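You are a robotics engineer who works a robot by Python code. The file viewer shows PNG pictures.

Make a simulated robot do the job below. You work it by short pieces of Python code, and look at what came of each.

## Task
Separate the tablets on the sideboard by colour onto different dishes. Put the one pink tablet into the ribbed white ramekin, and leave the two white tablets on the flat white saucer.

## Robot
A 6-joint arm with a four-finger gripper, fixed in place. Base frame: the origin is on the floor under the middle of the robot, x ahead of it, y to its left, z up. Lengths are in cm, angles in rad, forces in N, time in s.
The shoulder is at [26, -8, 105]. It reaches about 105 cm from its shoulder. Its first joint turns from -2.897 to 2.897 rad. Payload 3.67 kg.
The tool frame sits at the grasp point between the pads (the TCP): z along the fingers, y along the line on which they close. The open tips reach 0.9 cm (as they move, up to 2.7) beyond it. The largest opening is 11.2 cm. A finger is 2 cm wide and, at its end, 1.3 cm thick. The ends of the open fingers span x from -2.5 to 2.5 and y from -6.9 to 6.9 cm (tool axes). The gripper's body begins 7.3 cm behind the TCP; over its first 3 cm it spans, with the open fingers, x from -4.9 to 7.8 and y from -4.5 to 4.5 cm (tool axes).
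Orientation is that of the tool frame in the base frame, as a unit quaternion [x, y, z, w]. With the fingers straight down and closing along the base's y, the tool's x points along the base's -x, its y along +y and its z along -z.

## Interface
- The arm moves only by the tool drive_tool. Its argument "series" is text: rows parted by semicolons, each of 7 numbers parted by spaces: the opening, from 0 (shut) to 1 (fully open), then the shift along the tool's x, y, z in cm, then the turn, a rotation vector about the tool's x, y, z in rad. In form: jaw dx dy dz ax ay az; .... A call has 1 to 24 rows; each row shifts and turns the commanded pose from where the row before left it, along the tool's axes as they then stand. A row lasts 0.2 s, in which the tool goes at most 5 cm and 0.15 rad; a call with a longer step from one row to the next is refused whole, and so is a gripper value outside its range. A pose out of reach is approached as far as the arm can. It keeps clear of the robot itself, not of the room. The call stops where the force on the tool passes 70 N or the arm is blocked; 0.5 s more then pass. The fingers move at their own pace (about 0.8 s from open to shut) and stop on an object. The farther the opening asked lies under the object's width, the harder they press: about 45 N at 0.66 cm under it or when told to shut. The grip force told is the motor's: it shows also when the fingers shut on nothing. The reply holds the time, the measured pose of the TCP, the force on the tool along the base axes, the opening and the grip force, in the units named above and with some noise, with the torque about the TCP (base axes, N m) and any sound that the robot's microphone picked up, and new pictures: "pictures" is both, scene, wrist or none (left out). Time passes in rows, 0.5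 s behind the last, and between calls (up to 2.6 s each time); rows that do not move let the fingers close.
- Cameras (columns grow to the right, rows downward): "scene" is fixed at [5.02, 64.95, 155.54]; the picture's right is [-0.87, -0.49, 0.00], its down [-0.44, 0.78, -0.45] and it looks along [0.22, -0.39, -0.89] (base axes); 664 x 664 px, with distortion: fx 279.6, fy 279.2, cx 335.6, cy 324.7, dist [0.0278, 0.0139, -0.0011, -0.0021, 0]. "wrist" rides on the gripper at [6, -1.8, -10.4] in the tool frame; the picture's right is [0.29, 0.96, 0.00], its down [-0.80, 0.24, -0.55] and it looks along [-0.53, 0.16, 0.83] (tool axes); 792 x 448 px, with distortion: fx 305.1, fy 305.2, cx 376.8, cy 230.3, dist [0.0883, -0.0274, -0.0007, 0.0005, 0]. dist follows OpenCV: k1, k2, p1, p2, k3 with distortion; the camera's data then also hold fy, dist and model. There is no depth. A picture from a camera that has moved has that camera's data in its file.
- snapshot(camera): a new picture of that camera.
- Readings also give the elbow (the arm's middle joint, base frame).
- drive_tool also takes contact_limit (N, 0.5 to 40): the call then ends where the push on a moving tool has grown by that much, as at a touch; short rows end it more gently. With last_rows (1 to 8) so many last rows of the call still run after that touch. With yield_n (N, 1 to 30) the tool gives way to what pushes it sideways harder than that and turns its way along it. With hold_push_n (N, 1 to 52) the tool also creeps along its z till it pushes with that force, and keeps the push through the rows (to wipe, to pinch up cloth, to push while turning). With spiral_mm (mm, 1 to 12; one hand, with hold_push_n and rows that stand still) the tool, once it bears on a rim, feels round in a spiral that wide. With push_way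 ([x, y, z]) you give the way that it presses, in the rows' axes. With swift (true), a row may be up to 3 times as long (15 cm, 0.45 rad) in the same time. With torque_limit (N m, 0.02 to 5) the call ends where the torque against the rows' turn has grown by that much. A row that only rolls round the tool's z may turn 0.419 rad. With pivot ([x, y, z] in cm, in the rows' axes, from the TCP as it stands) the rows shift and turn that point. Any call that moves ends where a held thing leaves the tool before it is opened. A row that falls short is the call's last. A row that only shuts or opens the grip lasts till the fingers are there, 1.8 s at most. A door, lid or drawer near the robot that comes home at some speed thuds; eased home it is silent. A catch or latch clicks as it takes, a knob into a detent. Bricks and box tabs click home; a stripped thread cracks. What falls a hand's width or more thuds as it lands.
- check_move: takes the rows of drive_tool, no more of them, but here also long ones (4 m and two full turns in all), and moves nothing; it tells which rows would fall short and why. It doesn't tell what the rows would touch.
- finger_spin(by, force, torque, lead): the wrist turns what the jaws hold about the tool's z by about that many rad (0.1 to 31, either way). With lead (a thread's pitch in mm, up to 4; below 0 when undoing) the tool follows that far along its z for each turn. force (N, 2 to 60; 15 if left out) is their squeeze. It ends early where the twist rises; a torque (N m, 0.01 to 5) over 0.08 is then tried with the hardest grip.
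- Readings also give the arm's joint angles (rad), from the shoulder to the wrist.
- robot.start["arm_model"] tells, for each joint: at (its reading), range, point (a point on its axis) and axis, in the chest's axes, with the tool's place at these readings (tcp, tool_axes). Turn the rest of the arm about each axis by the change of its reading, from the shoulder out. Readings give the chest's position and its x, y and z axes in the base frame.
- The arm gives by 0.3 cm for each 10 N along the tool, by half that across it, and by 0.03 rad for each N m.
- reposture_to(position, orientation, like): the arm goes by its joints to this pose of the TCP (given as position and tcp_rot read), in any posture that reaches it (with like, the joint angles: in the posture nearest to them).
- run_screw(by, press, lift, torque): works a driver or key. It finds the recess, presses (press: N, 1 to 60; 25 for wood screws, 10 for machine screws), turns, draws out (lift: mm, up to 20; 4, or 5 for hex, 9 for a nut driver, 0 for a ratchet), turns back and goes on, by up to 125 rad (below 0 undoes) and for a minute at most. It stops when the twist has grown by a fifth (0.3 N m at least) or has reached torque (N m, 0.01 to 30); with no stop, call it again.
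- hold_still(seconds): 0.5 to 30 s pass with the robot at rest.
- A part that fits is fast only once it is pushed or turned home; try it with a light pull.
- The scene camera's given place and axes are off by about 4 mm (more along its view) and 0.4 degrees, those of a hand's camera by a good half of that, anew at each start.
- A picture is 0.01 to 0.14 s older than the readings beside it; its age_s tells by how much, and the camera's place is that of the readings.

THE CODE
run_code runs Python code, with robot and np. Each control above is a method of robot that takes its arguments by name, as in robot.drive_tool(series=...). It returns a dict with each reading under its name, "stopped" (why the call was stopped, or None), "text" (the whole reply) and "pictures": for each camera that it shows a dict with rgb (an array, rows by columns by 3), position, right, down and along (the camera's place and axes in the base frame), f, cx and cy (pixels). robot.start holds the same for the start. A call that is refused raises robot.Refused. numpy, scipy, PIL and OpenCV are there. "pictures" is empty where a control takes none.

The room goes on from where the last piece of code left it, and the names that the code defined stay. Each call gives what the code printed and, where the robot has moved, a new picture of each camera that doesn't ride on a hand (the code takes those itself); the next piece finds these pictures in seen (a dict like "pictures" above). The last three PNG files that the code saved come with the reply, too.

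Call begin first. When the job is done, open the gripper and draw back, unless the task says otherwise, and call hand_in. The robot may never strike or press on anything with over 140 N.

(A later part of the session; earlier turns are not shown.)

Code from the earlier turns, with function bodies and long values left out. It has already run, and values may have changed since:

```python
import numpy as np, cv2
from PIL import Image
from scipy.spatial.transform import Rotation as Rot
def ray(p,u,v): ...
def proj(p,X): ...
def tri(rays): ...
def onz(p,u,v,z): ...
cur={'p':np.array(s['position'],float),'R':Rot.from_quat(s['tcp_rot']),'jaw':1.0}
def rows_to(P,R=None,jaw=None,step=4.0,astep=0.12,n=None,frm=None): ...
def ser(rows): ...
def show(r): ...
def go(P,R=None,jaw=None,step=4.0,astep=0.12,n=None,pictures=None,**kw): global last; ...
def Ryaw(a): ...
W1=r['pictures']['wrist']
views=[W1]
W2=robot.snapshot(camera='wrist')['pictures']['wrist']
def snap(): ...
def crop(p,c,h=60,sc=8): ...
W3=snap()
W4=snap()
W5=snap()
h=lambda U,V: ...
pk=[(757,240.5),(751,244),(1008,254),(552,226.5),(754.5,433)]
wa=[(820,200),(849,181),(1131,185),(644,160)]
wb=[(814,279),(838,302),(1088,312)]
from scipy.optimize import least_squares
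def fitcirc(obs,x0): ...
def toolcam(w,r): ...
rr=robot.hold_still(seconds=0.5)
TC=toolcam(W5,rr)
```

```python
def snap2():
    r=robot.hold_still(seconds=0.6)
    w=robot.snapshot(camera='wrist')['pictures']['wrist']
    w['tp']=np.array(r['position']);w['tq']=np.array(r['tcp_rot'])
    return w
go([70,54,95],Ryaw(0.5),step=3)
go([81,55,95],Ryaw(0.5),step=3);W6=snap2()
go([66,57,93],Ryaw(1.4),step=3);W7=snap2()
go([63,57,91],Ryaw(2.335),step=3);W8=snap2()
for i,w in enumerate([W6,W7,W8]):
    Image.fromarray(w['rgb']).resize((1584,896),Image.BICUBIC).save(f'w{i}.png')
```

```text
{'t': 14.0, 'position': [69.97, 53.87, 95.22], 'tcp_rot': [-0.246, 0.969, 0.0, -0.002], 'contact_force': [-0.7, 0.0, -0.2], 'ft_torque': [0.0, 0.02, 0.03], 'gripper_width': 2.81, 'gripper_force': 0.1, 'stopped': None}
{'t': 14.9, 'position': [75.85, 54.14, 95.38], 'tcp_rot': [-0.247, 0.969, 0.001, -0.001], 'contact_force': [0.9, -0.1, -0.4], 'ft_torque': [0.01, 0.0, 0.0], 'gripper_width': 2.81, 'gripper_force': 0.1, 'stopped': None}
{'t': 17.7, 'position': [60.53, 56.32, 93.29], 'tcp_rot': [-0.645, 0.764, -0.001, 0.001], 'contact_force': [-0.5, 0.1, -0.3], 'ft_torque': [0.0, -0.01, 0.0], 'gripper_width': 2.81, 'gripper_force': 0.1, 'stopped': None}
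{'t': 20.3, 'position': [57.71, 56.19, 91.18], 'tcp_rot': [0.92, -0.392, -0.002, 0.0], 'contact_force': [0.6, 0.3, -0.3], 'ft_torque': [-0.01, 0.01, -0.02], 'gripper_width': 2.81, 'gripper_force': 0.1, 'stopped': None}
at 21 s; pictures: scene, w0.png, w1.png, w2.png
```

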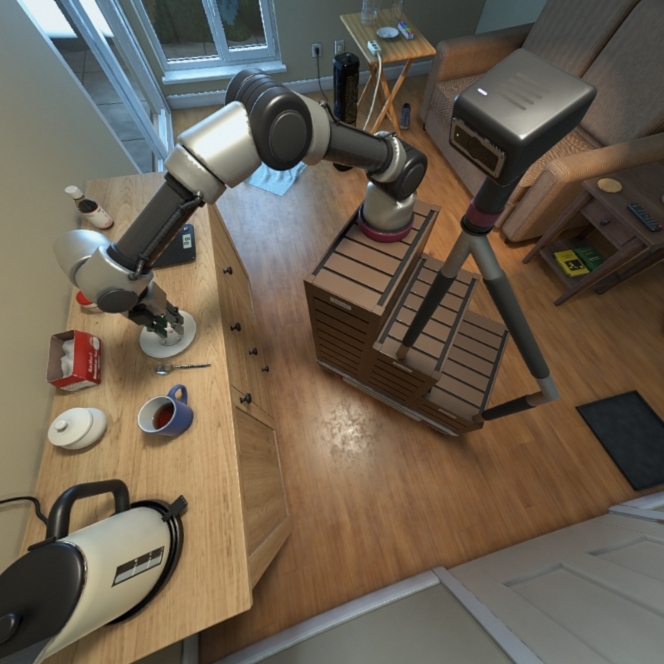

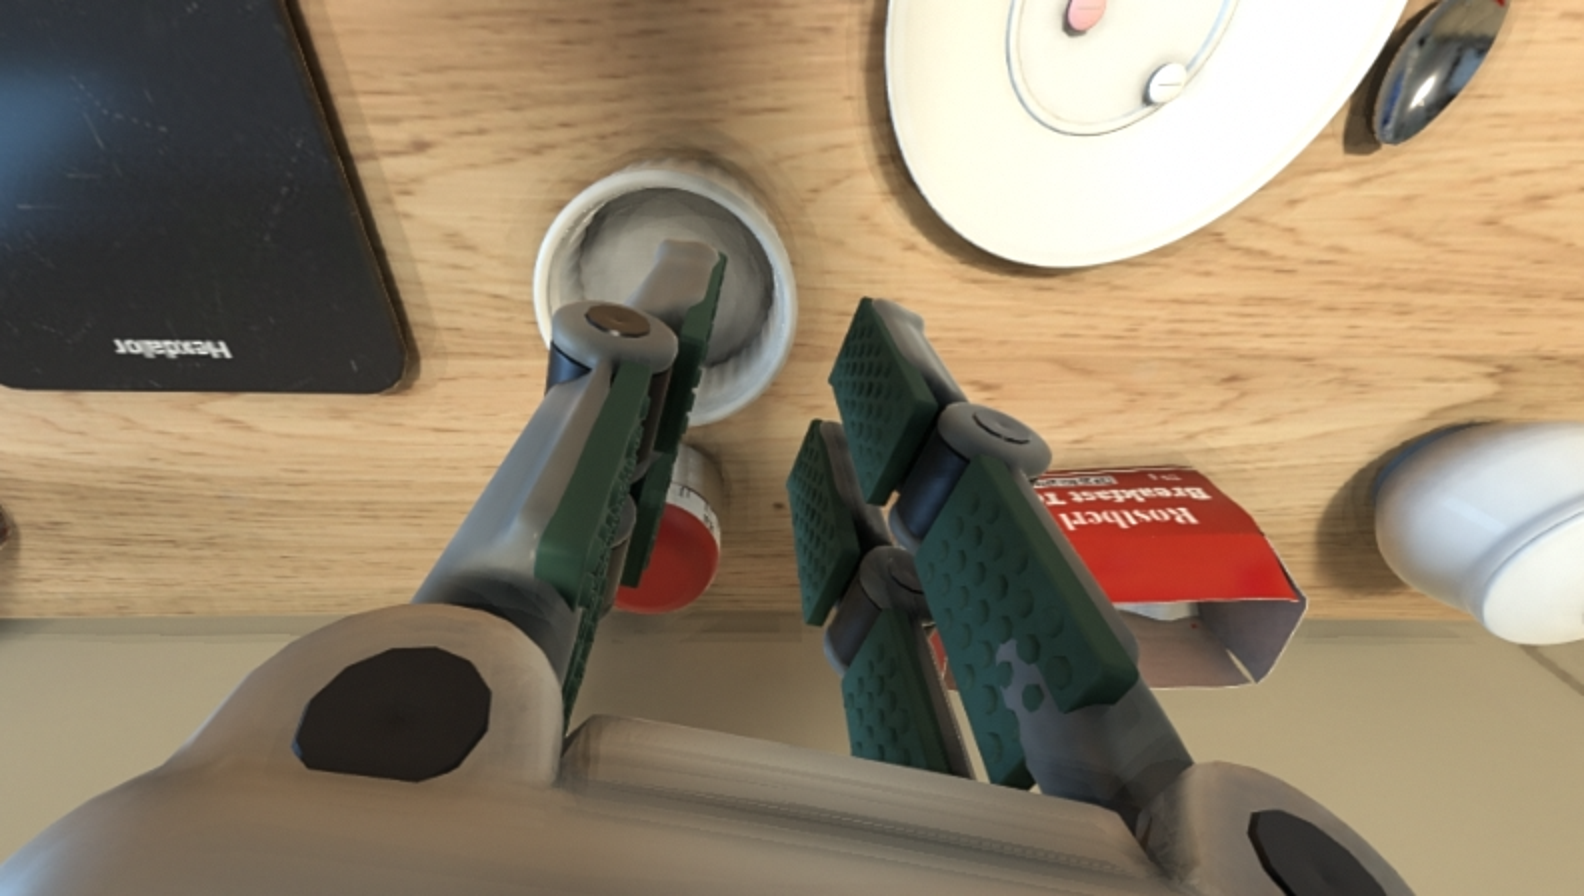

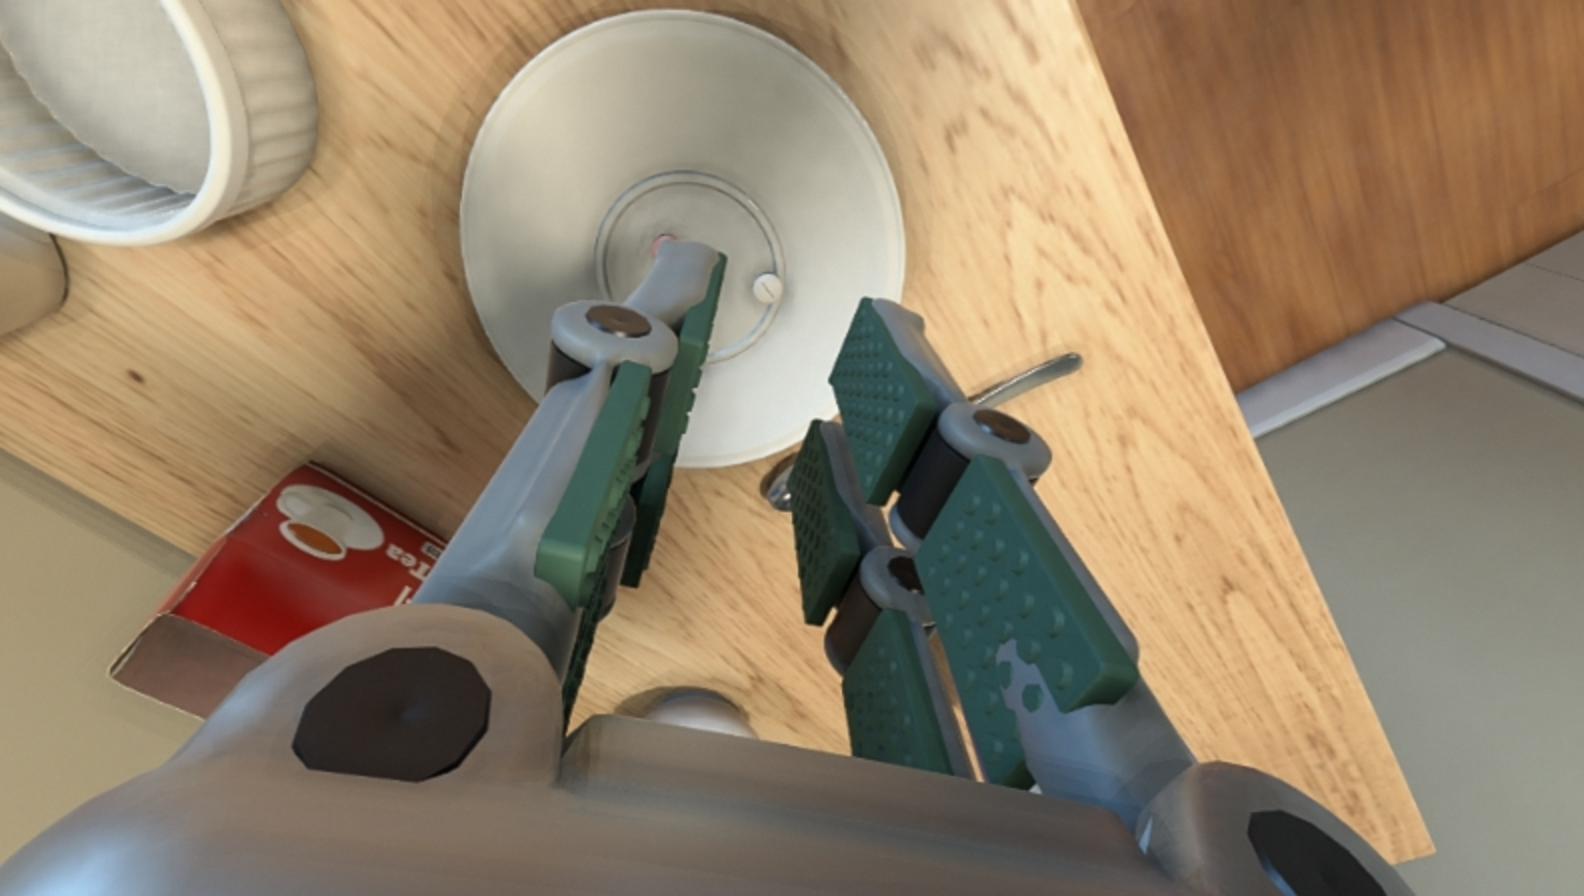

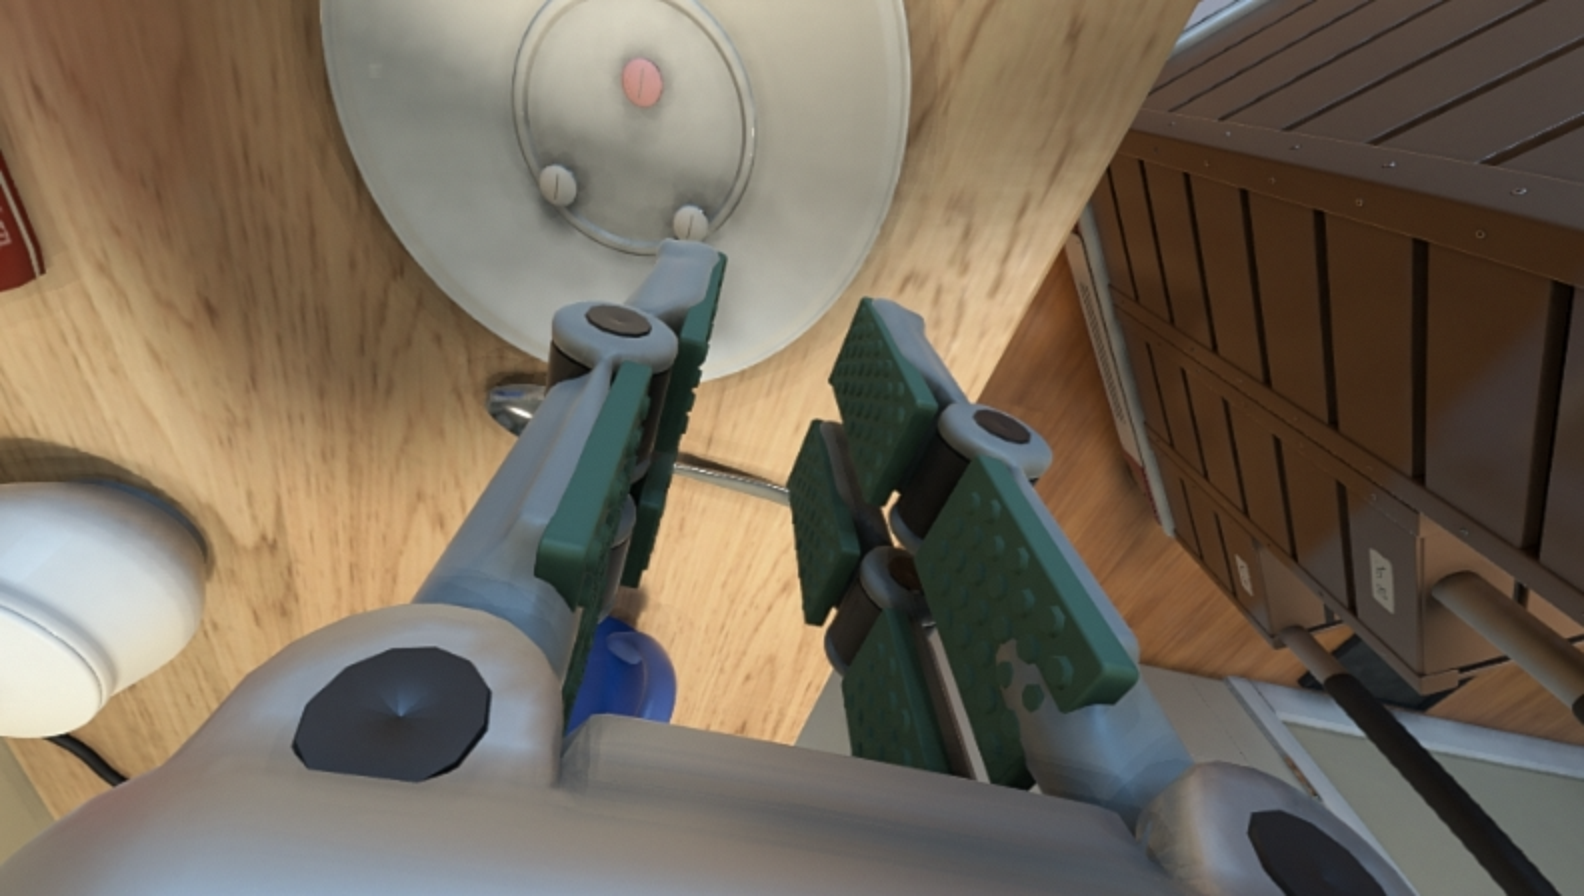

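```python
r=robot.hold_still(seconds=0.5);print(r['text'])
cur['p']=np.array(r['position'],float)-[0,0,0.15]
_go=go
def go(P,R=None,jaw=None,**kw):
    r=_go(P,R,jaw,**kw)
    if not r['stopped'] and np.linalg.norm(np.array(r['position'])-np.array(P))>0.7:
        print('SHORT',r['text']);cur['p']=np.array(r['position'],float)
    return r
obs={'pink':[(W1,(757,240.5)),(W2,(751,244)),(W3,(1008,254)),(W4,(552,226.5)),(W5,(754.5,433)),(W8,(642,82))],
'wa':[(W1,(820,200)),(W2,(849,181)),(W3,(1131,185)),(W4,(644,160)),(W7,(767,288)),(W8,(690,223))],
'wb':[(W1,(814,279)),(W2,(838,302)),(W3,(1088,312)),(W6,(1168,83)),(W8,(557,185))]}
def corr(w,x):
    Rc=np.stack([w['right'],w['down'],w['along']],1)
    q=dict(w);q['position']=w['position']+Rc@x[:3]
    Rn=Rc@Rot.from_rotvec(x[3:6]).as_matrix()
    q['right'],q['down'],q['along']=Rn.T
    return q
tips=[((2.5,1),(864,298)),((0.5,1),(829,380)),((-0.5,1),(815,420)),((-2.5,1),(786,484)),((2.5,-1),(727,258))]
def f(x,usetips=True):
    out=[]
    for i,(k,l) in enumerate(obs.items()):
        for w,q in l: out+=list((proj(corr(w,x),x[8+3*i:11+3*i])[0]-h(*q))/1.0)
    if usetips:
        for (a,sg),q in tips: out+=list((proj(corr(TC,x),[a,sg*x[6],x[7]])[0]-h(*q))/1.5)
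    out+=list(x[:3]/0.25)+list(x[3:6]/0.005)+[(x[6]-1.45)/0.2,(x[7]-2.65)/0.15]
    return np.array(out)
x0=np.r_[np.zeros(6),1.45,2.65,63.6,56.4,81.4,59.9,57.3,81.4,62.8,60.1,81.3]
for ut in (False,True):
    res=least_squares(f,x0,args=(ut,));print(res.x.round(3));print(res.fun.round(1))
CX=res.x
```

```text
t: 21.4
position: [57.73, 56.19, 91.17]
tcp_rot: [0.919, -0.394, -0.002, 0.001]
contact_force: [0.0, -0.5, -0.7]
mean force: [0.35, -0.14, 0.17]
ft_torque: [0.02, -0.02, -0.02]
gripper_width: 2.81
gripper_force: 0.1
joint angles: [-1.21, 0.899, 0.0, 1.134, 0.003, 1.108, -1.126]
elbow: [38.67, 25.44, 128.11]
chest position: [26.08, 0.11, 104.95]
chest axes: [[1.0, 0.0, -0.0014], [0.0, 1.0, -0.0015], [0.0014, 0.0015, 1.0]]
[-1.6000e-01  1.4500e-01  1.0100e-01 -3.0000e-03  2.0000e-03  1.0000e-03
  1.4500e+00  2.6500e+00  6.3846e+01  5.6517e+01  8.1429e+01  6.0192e+01
  5.7372e+01  8.1420e+01  6.2995e+01  6.0251e+01  8.1274e+01]
[-0.1  0.2 -1.3  1.5  1.2 -0.5  1.1 -0.4 -1.5 -0.7  0.   0.2 -0.3  0.
 -1.6  1.2  1.3 -0.6  1.5 -0.7 -1.5 -1.4 -0.2  0.5  0.5 -0.1 -0.9  0.7
  0.6 -0.7 -0.1  0.6  0.4  0.1 -0.6  0.6  0.4 -0.6  0.4  0.3  0.   0. ]
[-3.1700e-01 -3.1600e-01  5.4100e-01 -9.0000e-03  6.0000e-03  5.0000e-03
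  1.4420e+00  2.4270e+00  6.3879e+01  5.6496e+01  8.0829e+01  6.0222e+01
  5.7354e+01  8.0850e+01  6.3033e+01  6.0242e+01  8.0723e+01]
[-0.5 -0.3 -1.2  1.8  1.  -0.4  1.4  0.4 -1.  -0.5  0.9  0.  -0.7 -0.5
 -1.5  1.6  1.2 -0.4  1.7  0.1 -1.1 -1.4  0.7  0.5  0.2 -0.5 -0.7  1.1
  0.6 -0.5 -0.3  0.7  0.8  0.3 -0.2 -1.4 -0.4  0.4 -1.  -0.2 -0.5  1.2
 -1.2 -2.2 -1.3 -1.3  2.2 -1.8  1.1  1.1 -0.  -1.5]
at 21 s; pictures: scene
```

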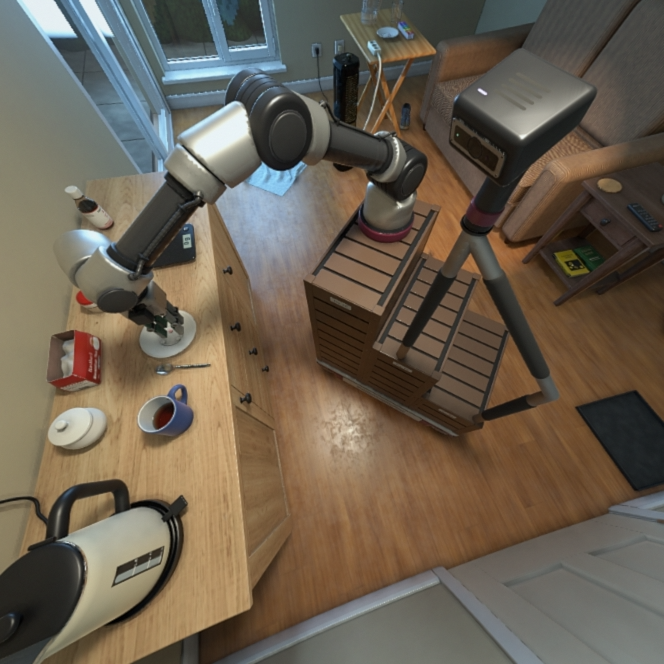

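```python
Rg=Ryaw(2.335)*Rot.from_rotvec([0,-0.21,0])
print(Rg.as_matrix().round(3))
G=np.array([1.85,0,2.65])
PK=np.array([63.86,56.50])
def tcp_for(X,R=Rg): return np.array(X,float)-R.apply(G)
r=go(tcp_for([*PK,83.7]),Rg,jaw=0.2,step=1.5)
W9=snap2()
def view(w,name='w.png',c=(385,160),hh=100,sc=5,marks=[]):
    im,(u0,v0)=crop(w,c,hh,sc)
    a=np.array(im)
    for m in marks:
        cv2.drawMarker(a,(int((m[0]-u0+0.5)*sc),int((m[1]-v0+0.5)*sc)),(255,0,0),cv2.MARKER_CROSS,10,1)
    Image.fromarray(a).save(name);print('crop origin',u0,v0,'scale',sc)
view(W9,marks=list(proj(corr(W9,CX),[CX[8:11],CX[11:14],CX[14:17]])))
Image.fromarray(W9['rgb']).resize((1584,896),Image.BICUBIC).save('wf.png')
print(W9['tp'],cur['p'])
```

```text
[[ 0.677 -0.722 -0.144]
 [-0.706 -0.692  0.15 ]
 [-0.208  0.    -0.978]]
{'t': 22.7, 'position': [62.91, 57.47, 86.89], 'tcp_rot': [0.915, -0.39, -0.096, -0.041], 'contact_force': [-0.6, 0.8, 0.1], 'ft_torque': [0.0, -0.05, -0.02], 'gripper_width': 2.2, 'gripper_force': 0.0, 'stopped': None}
crop origin 285 60 scale 5
[62.92 57.44 86.9 ] [62.99024595 57.40742612 86.67743274]
at 23 s; pictures: scene, w.png, wf.png
```

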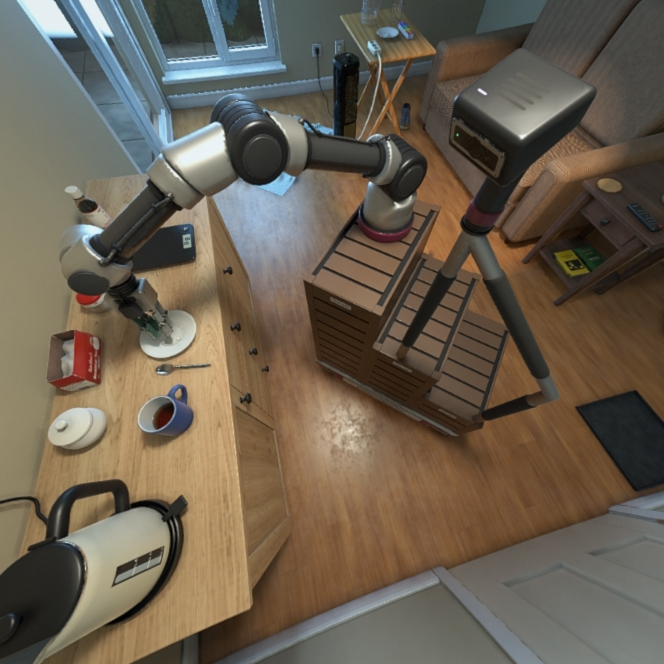

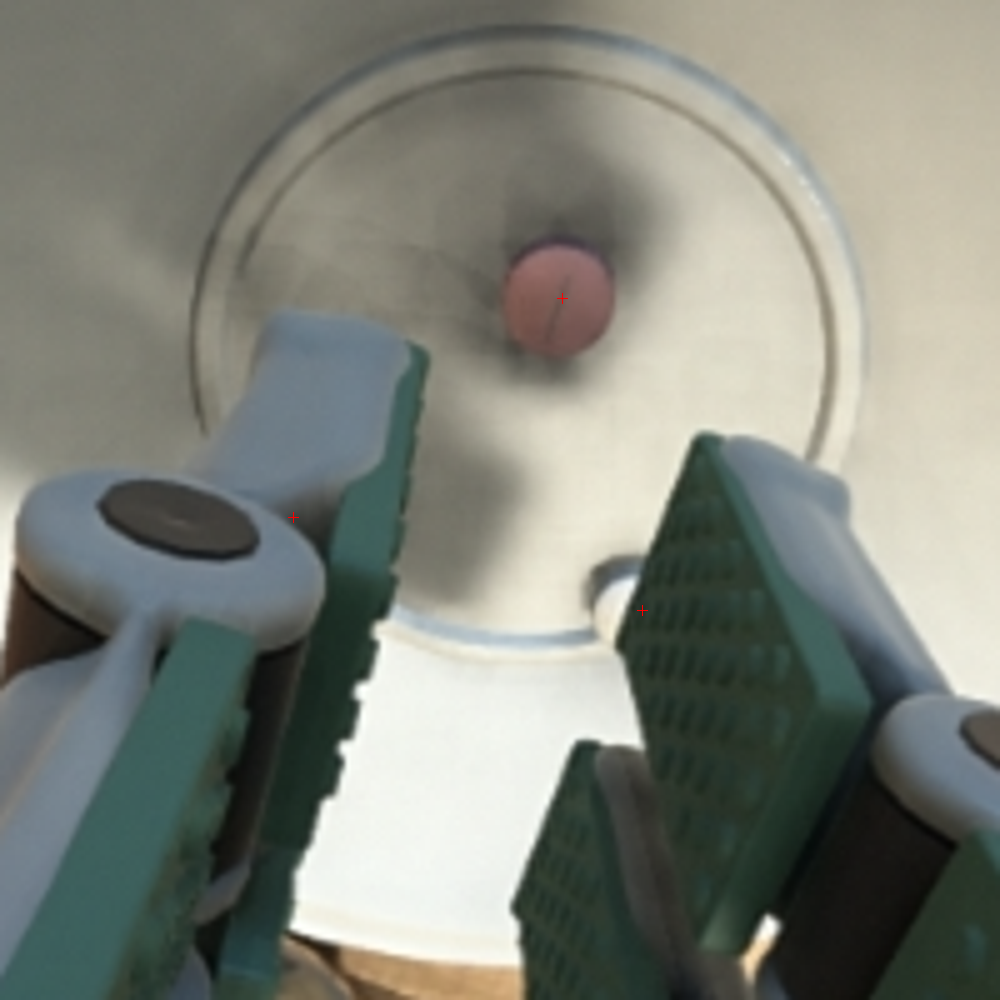

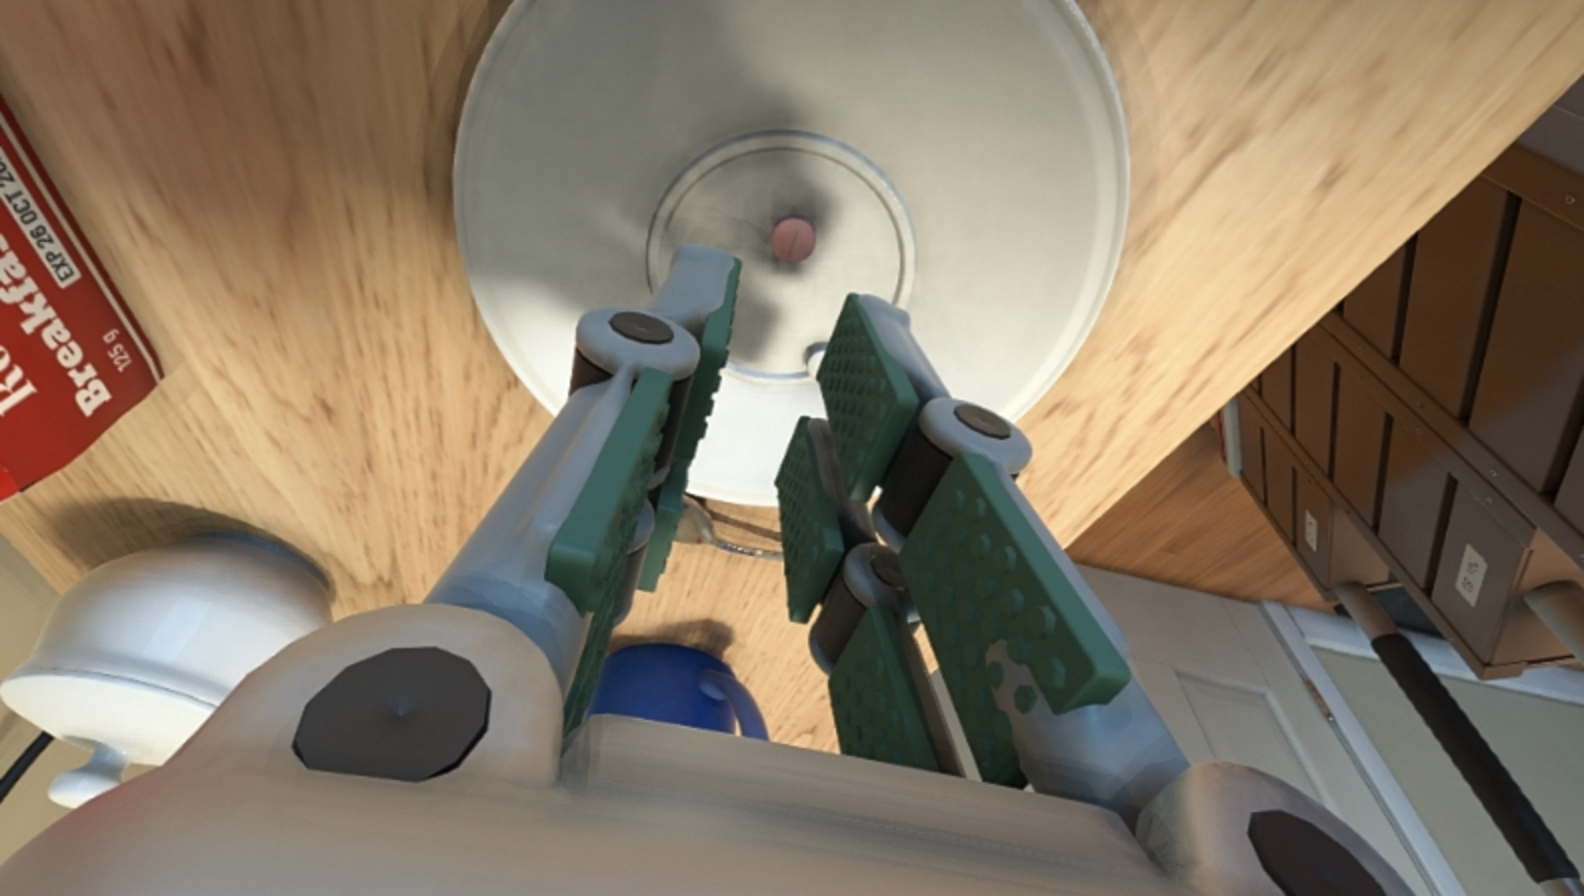

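```python
r=go(tcp_for([*PK,81.9]),Rg,step=0.4,contact_limit=3)
W10=snap2()
view(W10,marks=list(proj(corr(W10,CX),[CX[8:11]])),c=(395,160),hh=60,sc=8)
print(W10['tp'],cur['p'])
```

```text
{'t': 24.8, 'position': [63.05, 57.43, 85.22], 'tcp_rot': [0.915, -0.391, -0.095, -0.042], 'contact_force': [1.4, 0.3, 0.2], 'ft_torque': [-0.02, -0.02, 0.0], 'gripper_width': 2.2, 'gripper_force': 0.1, 'stopped': None}
crop origin 335 100 scale 8
[63.06 57.43 85.23] [62.99024595 57.40742612 84.87743274]
at 25 s; pictures: scene, w.png
```

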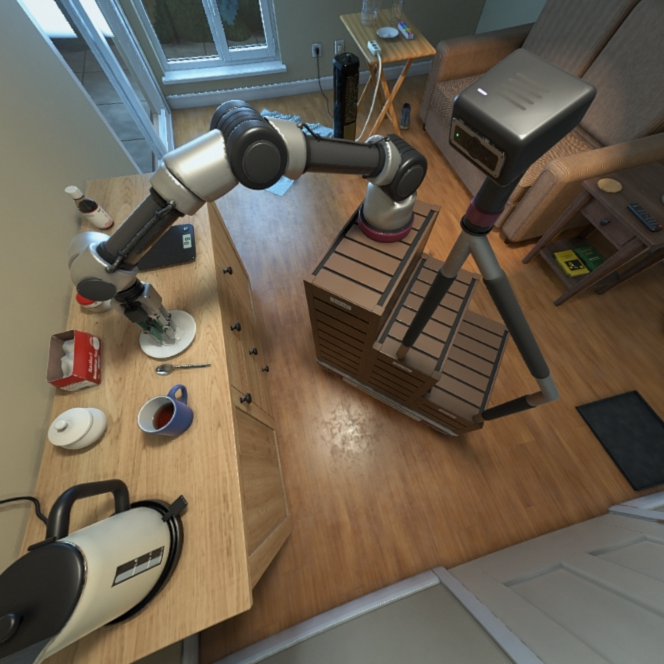

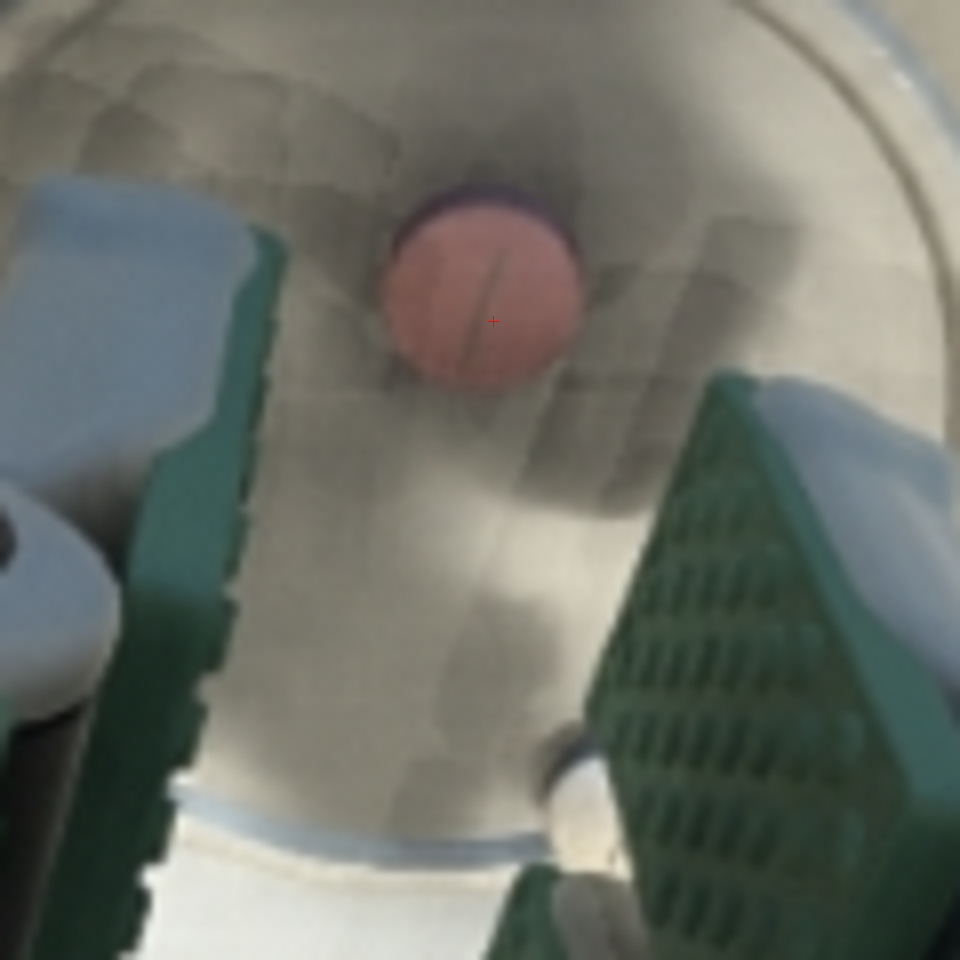

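```python
print(robot.hold_still(seconds=1)['mean force'])
r=go(tcp_for([*PK,80.0]),Rg,step=0.1,contact_limit=2.5)
rr=robot.hold_still(seconds=1);print(rr['mean force'],rr['position'],rr['ft_torque'])
W11=snap2()
view(W11,marks=list(proj(corr(W11,CX),[CX[8:11]])),c=(395,160),hh=60,sc=8)
print(W11['tp'],cur['p'])
```

```text
[0.09, -0.17, -0.13]
t: 30.0
position: [62.98, 57.45, 83.91]
tcp_rot: [0.914, -0.391, -0.095, -0.042]
contact_force: [0.4, 0.2, -0.3]
ft_torque: [0.0, 0.0, 0.02]
gripper_width: 2.2
gripper_force: 0.1
joint angles: [-1.086, 1.056, 0.0, 0.995, 0.229, 1.031, -1.361]
elbow: [44.07, 26.01, 122.41]
joints allow a turn about the tool's z of: [4.363, -1.571]
chest position: [26.09, 0.11, 104.95]
chest axes: [[1.0, 0.0, -0.0015], [0.0, 1.0, -0.0015], [0.0015, 0.0015, 1.0]]
stopped in row 16: the force on the tool changed by as much as was asked; the commanded pose now lies on the row's line, as far along as the tool got
{'t': 30.0, 'position': [62.98, 57.45, 83.91], 'tcp_rot': [0.914, -0.391, -0.095, -0.042], 'contact_force': [0.4, 0.2, -0.3], 'ft_torque': [0.0, 0.0, 0.02], 'gripper_width': 2.2, 'gripper_force': 0.1, 'stopped': "stopped in row 16: the force on the tool changed by as much as was asked; the commanded pose now lies on the row's line, as far along as the tool got"}
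[0.1, 0.06, -0.1] [62.97, 57.46, 83.91] [-0.02, 0.0, 0.03]
crop origin 335 100 scale 8
[62.97 57.46 83.91] [62.98 57.45 83.91]
at 32 s; pictures: scene, w.png
```

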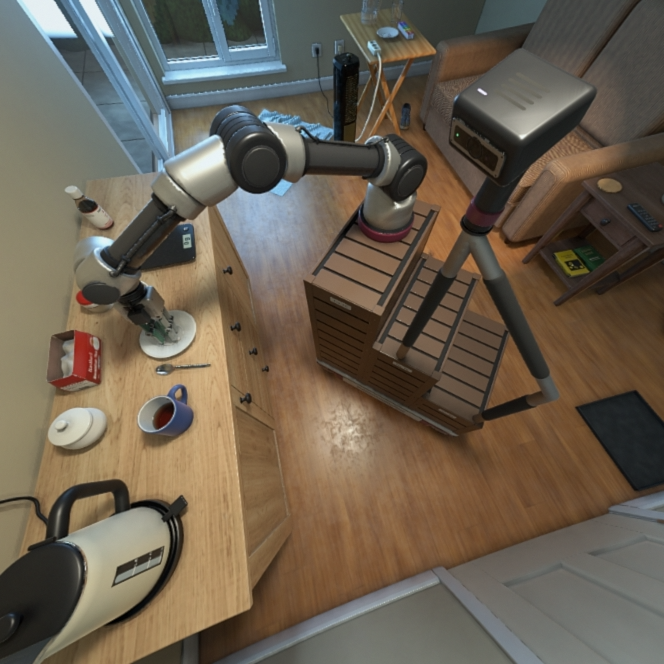

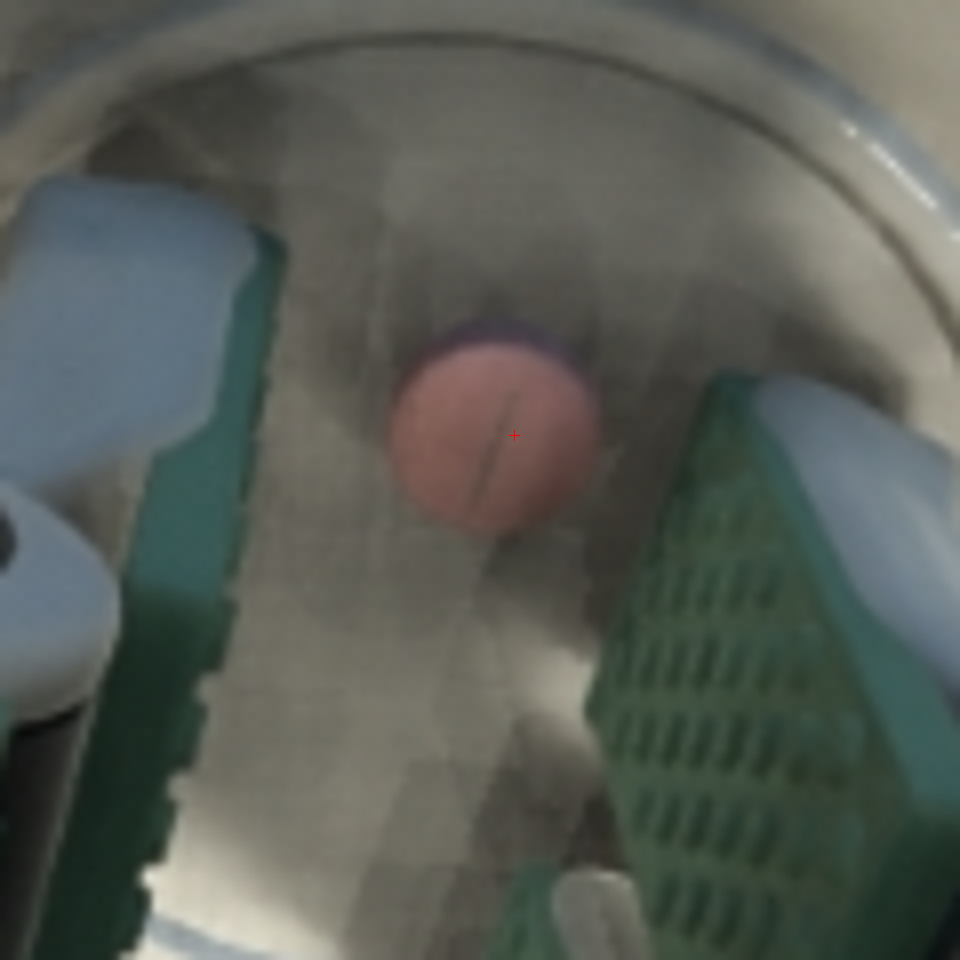

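```python
cur['R']=Rg
for i in range(5):
    r=go(cur['p']-[0,0,0.04],n=1)
    rr=robot.hold_still(seconds=1);print('   ',rr['mean force'],rr['position'],rr['ft_torque'])
    if rr['mean force'][2]>1.0: break
print(cur['p'])
```

```text
{'t': 32.0, 'position': [62.97, 57.46, 83.91], 'tcp_rot': [0.914, -0.391, -0.096, -0.042], 'contact_force': [0.1, -0.2, -0.8], 'ft_torque': [-0.01, 0.04, -0.02], 'gripper_width': 2.2, 'gripper_force': 0.1, 'stopped': None}
    [-0.11, 0.0, -0.07] [62.97, 57.46, 83.91] [0.0, 0.0, -0.01]
{'t': 33.3, 'position': [62.97, 57.46, 83.91], 'tcp_rot': [0.914, -0.391, -0.096, -0.042], 'contact_force': [0.2, -0.9, 0.0], 'ft_torque': [0.0, 0.03, 0.01], 'gripper_width': 2.2, 'gripper_force': 0.1, 'stopped': None}
    [0.17, -0.05, -0.04] [62.97, 57.46, 83.91] [-0.01, 0.03, -0.02]
{'t': 34.6, 'position': [62.96, 57.45, 83.91], 'tcp_rot': [0.915, -0.39, -0.095, -0.043], 'contact_force': [1.3, 0.1, 3.3], 'ft_torque': [-0.04, -0.04, 0.05], 'gripper_width': 2.2, 'gripper_force': 0.0, 'stopped': None}
    [0.9, -0.01, 2.46] [63.03, 57.38, 83.82] [-0.06, -0.03, 0.05]
[62.98 57.45 83.79]
at 36 s; pictures: scene
```

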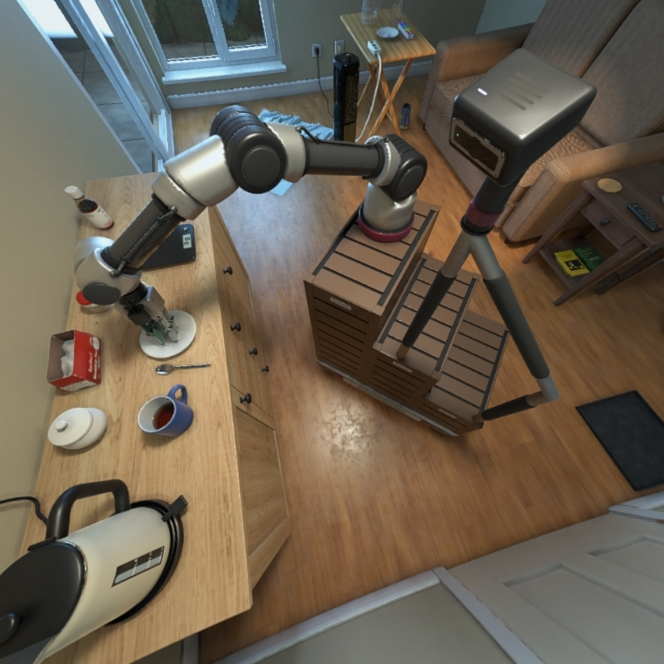

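```python
r=go(cur['p']+[0,0,0.08],n=1)
rr=robot.hold_still(seconds=0.8);print('   ',rr['mean force'],rr['position'])
r=go(cur['p'],jaw=0.135,n=1)
rr=robot.hold_still(seconds=0.8);print('   ',rr['mean force'],rr['position'],rr['gripper_width'],rr['gripper_force'])
W12=snap2();view(W12,'a.png',c=(395,160),hh=60,sc=8)
```

```text
{'t': 36.0, 'position': [63.02, 57.39, 83.82], 'tcp_rot': [0.915, -0.391, -0.094, -0.041], 'contact_force': [0.3, 0.4, -0.2], 'ft_torque': [0.0, -0.04, 0.02], 'gripper_width': 2.2, 'gripper_force': 0.5, 'stopped': None}
    [0.09, -0.47, 0.52] [63.02, 57.41, 83.83]
{'t': 37.6, 'position': [63.08, 57.37, 83.83], 'tcp_rot': [0.915, -0.39, -0.097, -0.04], 'contact_force': [0.0, 0.3, -1.4], 'ft_torque': [0.0, -0.01, 0.06], 'gripper_width': 1.53, 'gripper_force': 0.0, 'stopped': None}
    [-0.26, 0.05, -0.1] [63.08, 57.37, 83.83] 1.53 0.0
crop origin 335 100 scale 8
at 39 s; pictures: scene, a.png
```

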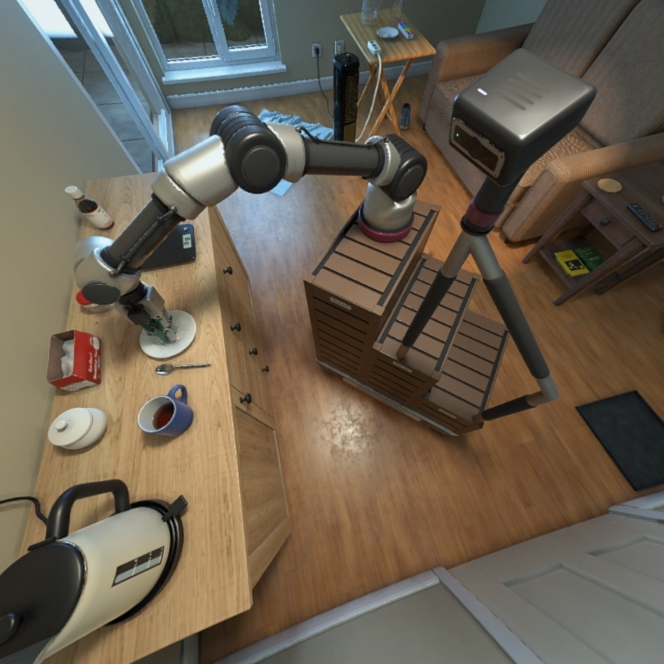

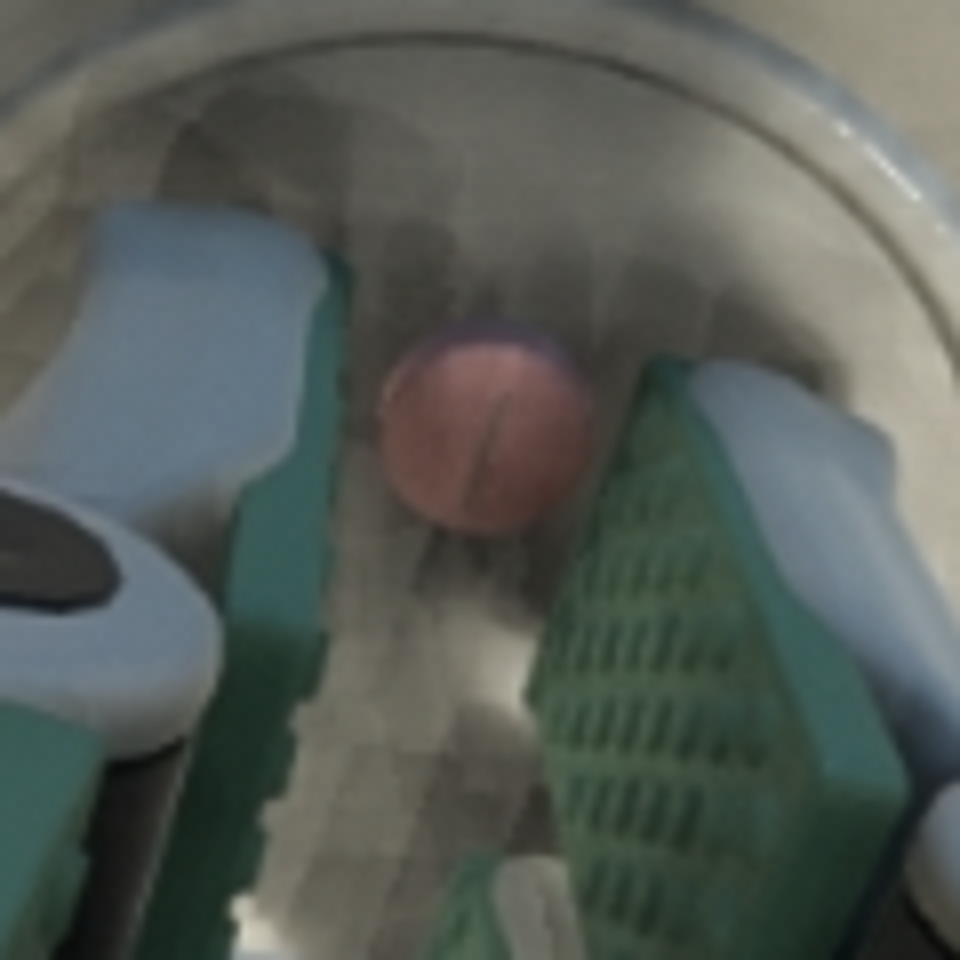

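```python
for i in range(6):
    r=go(cur['p']-[0,0,0.04],n=1)
    rr=robot.hold_still(seconds=1.5);print('   ',rr['mean force'],rr['position'],rr['ft_torque'])
    if rr['mean force'][2]>0.8: break
print(cur['p'])
W12=snap2();view(W12,'a.png',c=(395,160),hh=60,sc=8)
```

```text
{'t': 39.3, 'position': [63.07, 57.37, 83.83], 'tcp_rot': [0.915, -0.39, -0.097, -0.04], 'contact_force': [0.2, 0.1, 0.6], 'ft_torque': [0.0, 0.02, 0.02], 'gripper_width': 1.53, 'gripper_force': 0.1, 'stopped': None}
    [-0.12, 0.11, 0.03] [63.08, 57.37, 83.83] [0.01, 0.02, -0.02]
{'t': 41.2, 'position': [63.08, 57.39, 83.78], 'tcp_rot': [0.915, -0.39, -0.096, -0.04], 'contact_force': [0.4, 0.1, 1.6], 'ft_torque': [-0.04, 0.01, -0.01], 'gripper_width': 1.53, 'gripper_force': 0.4, 'stopped': None}
    [0.08, -0.4, 1.49] [63.08, 57.4, 83.79] [-0.07, 0.0, -0.02]
[62.98 57.45 83.79]
crop origin 335 100 scale 8
at 43 s; pictures: scene, a.png
```

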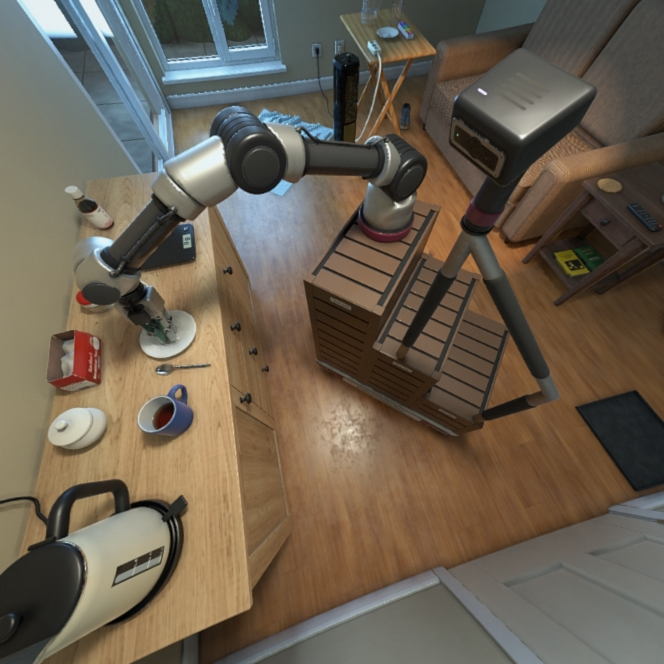

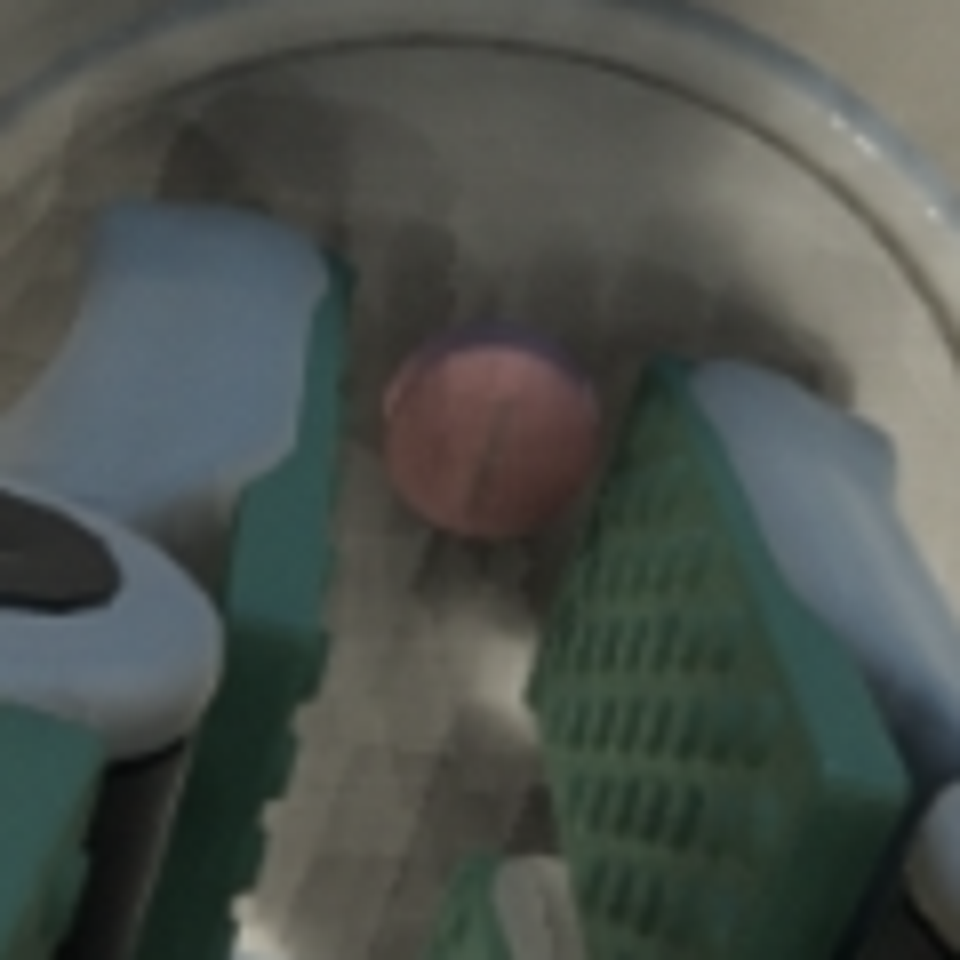

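```python
r=go(cur['p']+[0,0,0.02],jaw=0.072,n=1)
rr=robot.hold_still(seconds=1);print('   ',rr['mean force'],rr['position'],rr['gripper_width'],rr['gripper_force'])
W13=snap2();view(W13,'a.png',c=(395,160),hh=60,sc=8)
```

```text
{'t': 44.0, 'position': [63.0, 57.48, 83.72], 'tcp_rot': [0.914, -0.391, -0.099, -0.042], 'contact_force': [0.1, -0.2, 2.5], 'ft_torque': [-0.06, 0.01, 0.02], 'gripper_width': 1.07, 'gripper_force': 23.5, 'stopped': None}
    [-1.18, 0.49, 2.51] [63.0, 57.48, 83.72] 1.07 23.7
crop origin 335 100 scale 8
at 46 s; pictures: scene, a.png
```

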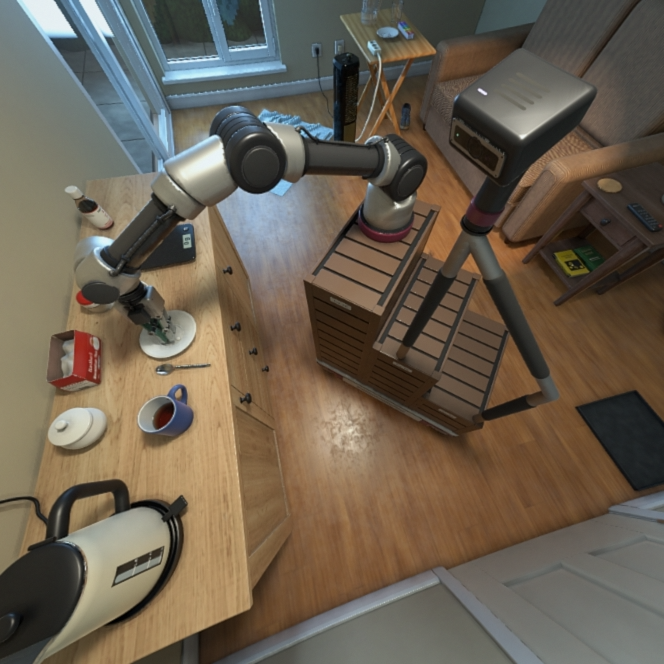

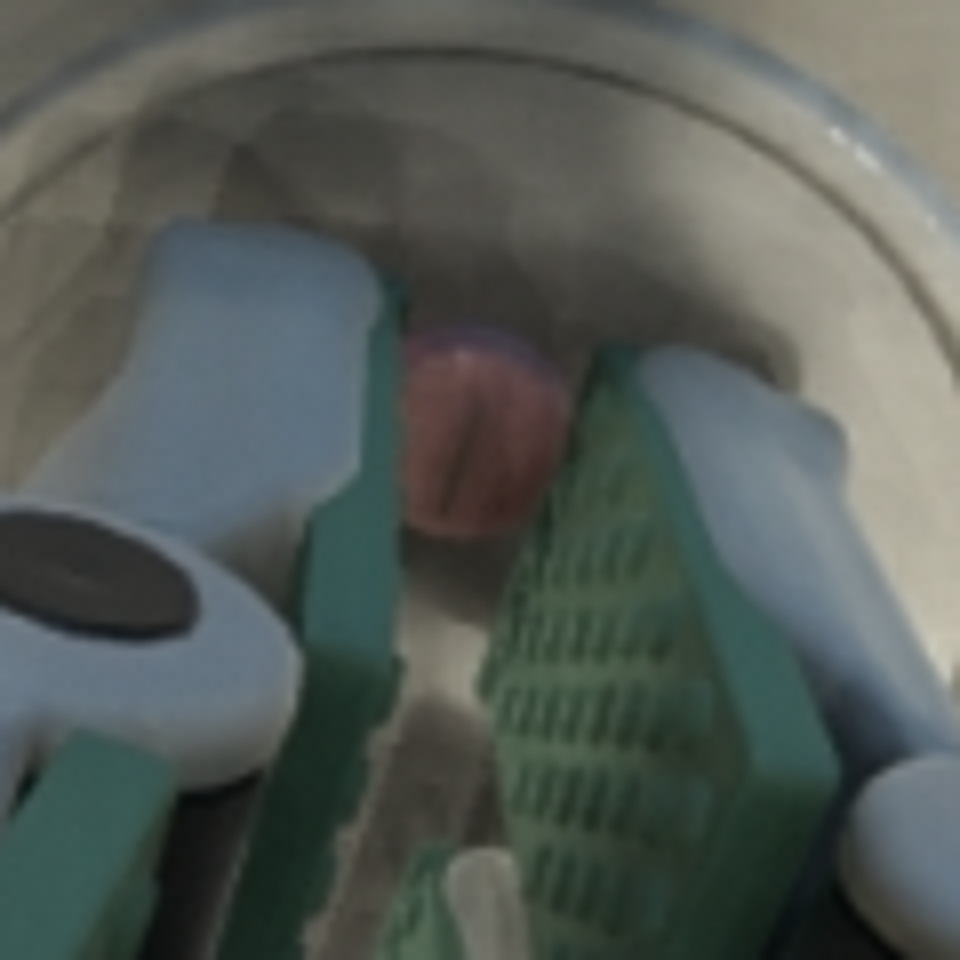

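```python
r=go(cur['p']+[0,0,1.5],step=0.2)
W14=snap2();view(W14,'a.png',c=(395,160),hh=60,sc=8)
```

```text
{'t': 47.7, 'position': [62.93, 57.44, 85.04], 'tcp_rot': [0.914, -0.391, -0.099, -0.042], 'contact_force': [-1.0, -0.2, 0.2], 'ft_torque': [-0.04, -0.03, -0.04], 'gripper_width': 1.07, 'gripper_force': 23.7, 'stopped': None}
crop origin 335 100 scale 8
at 48 s; pictures: scene, a.png
```

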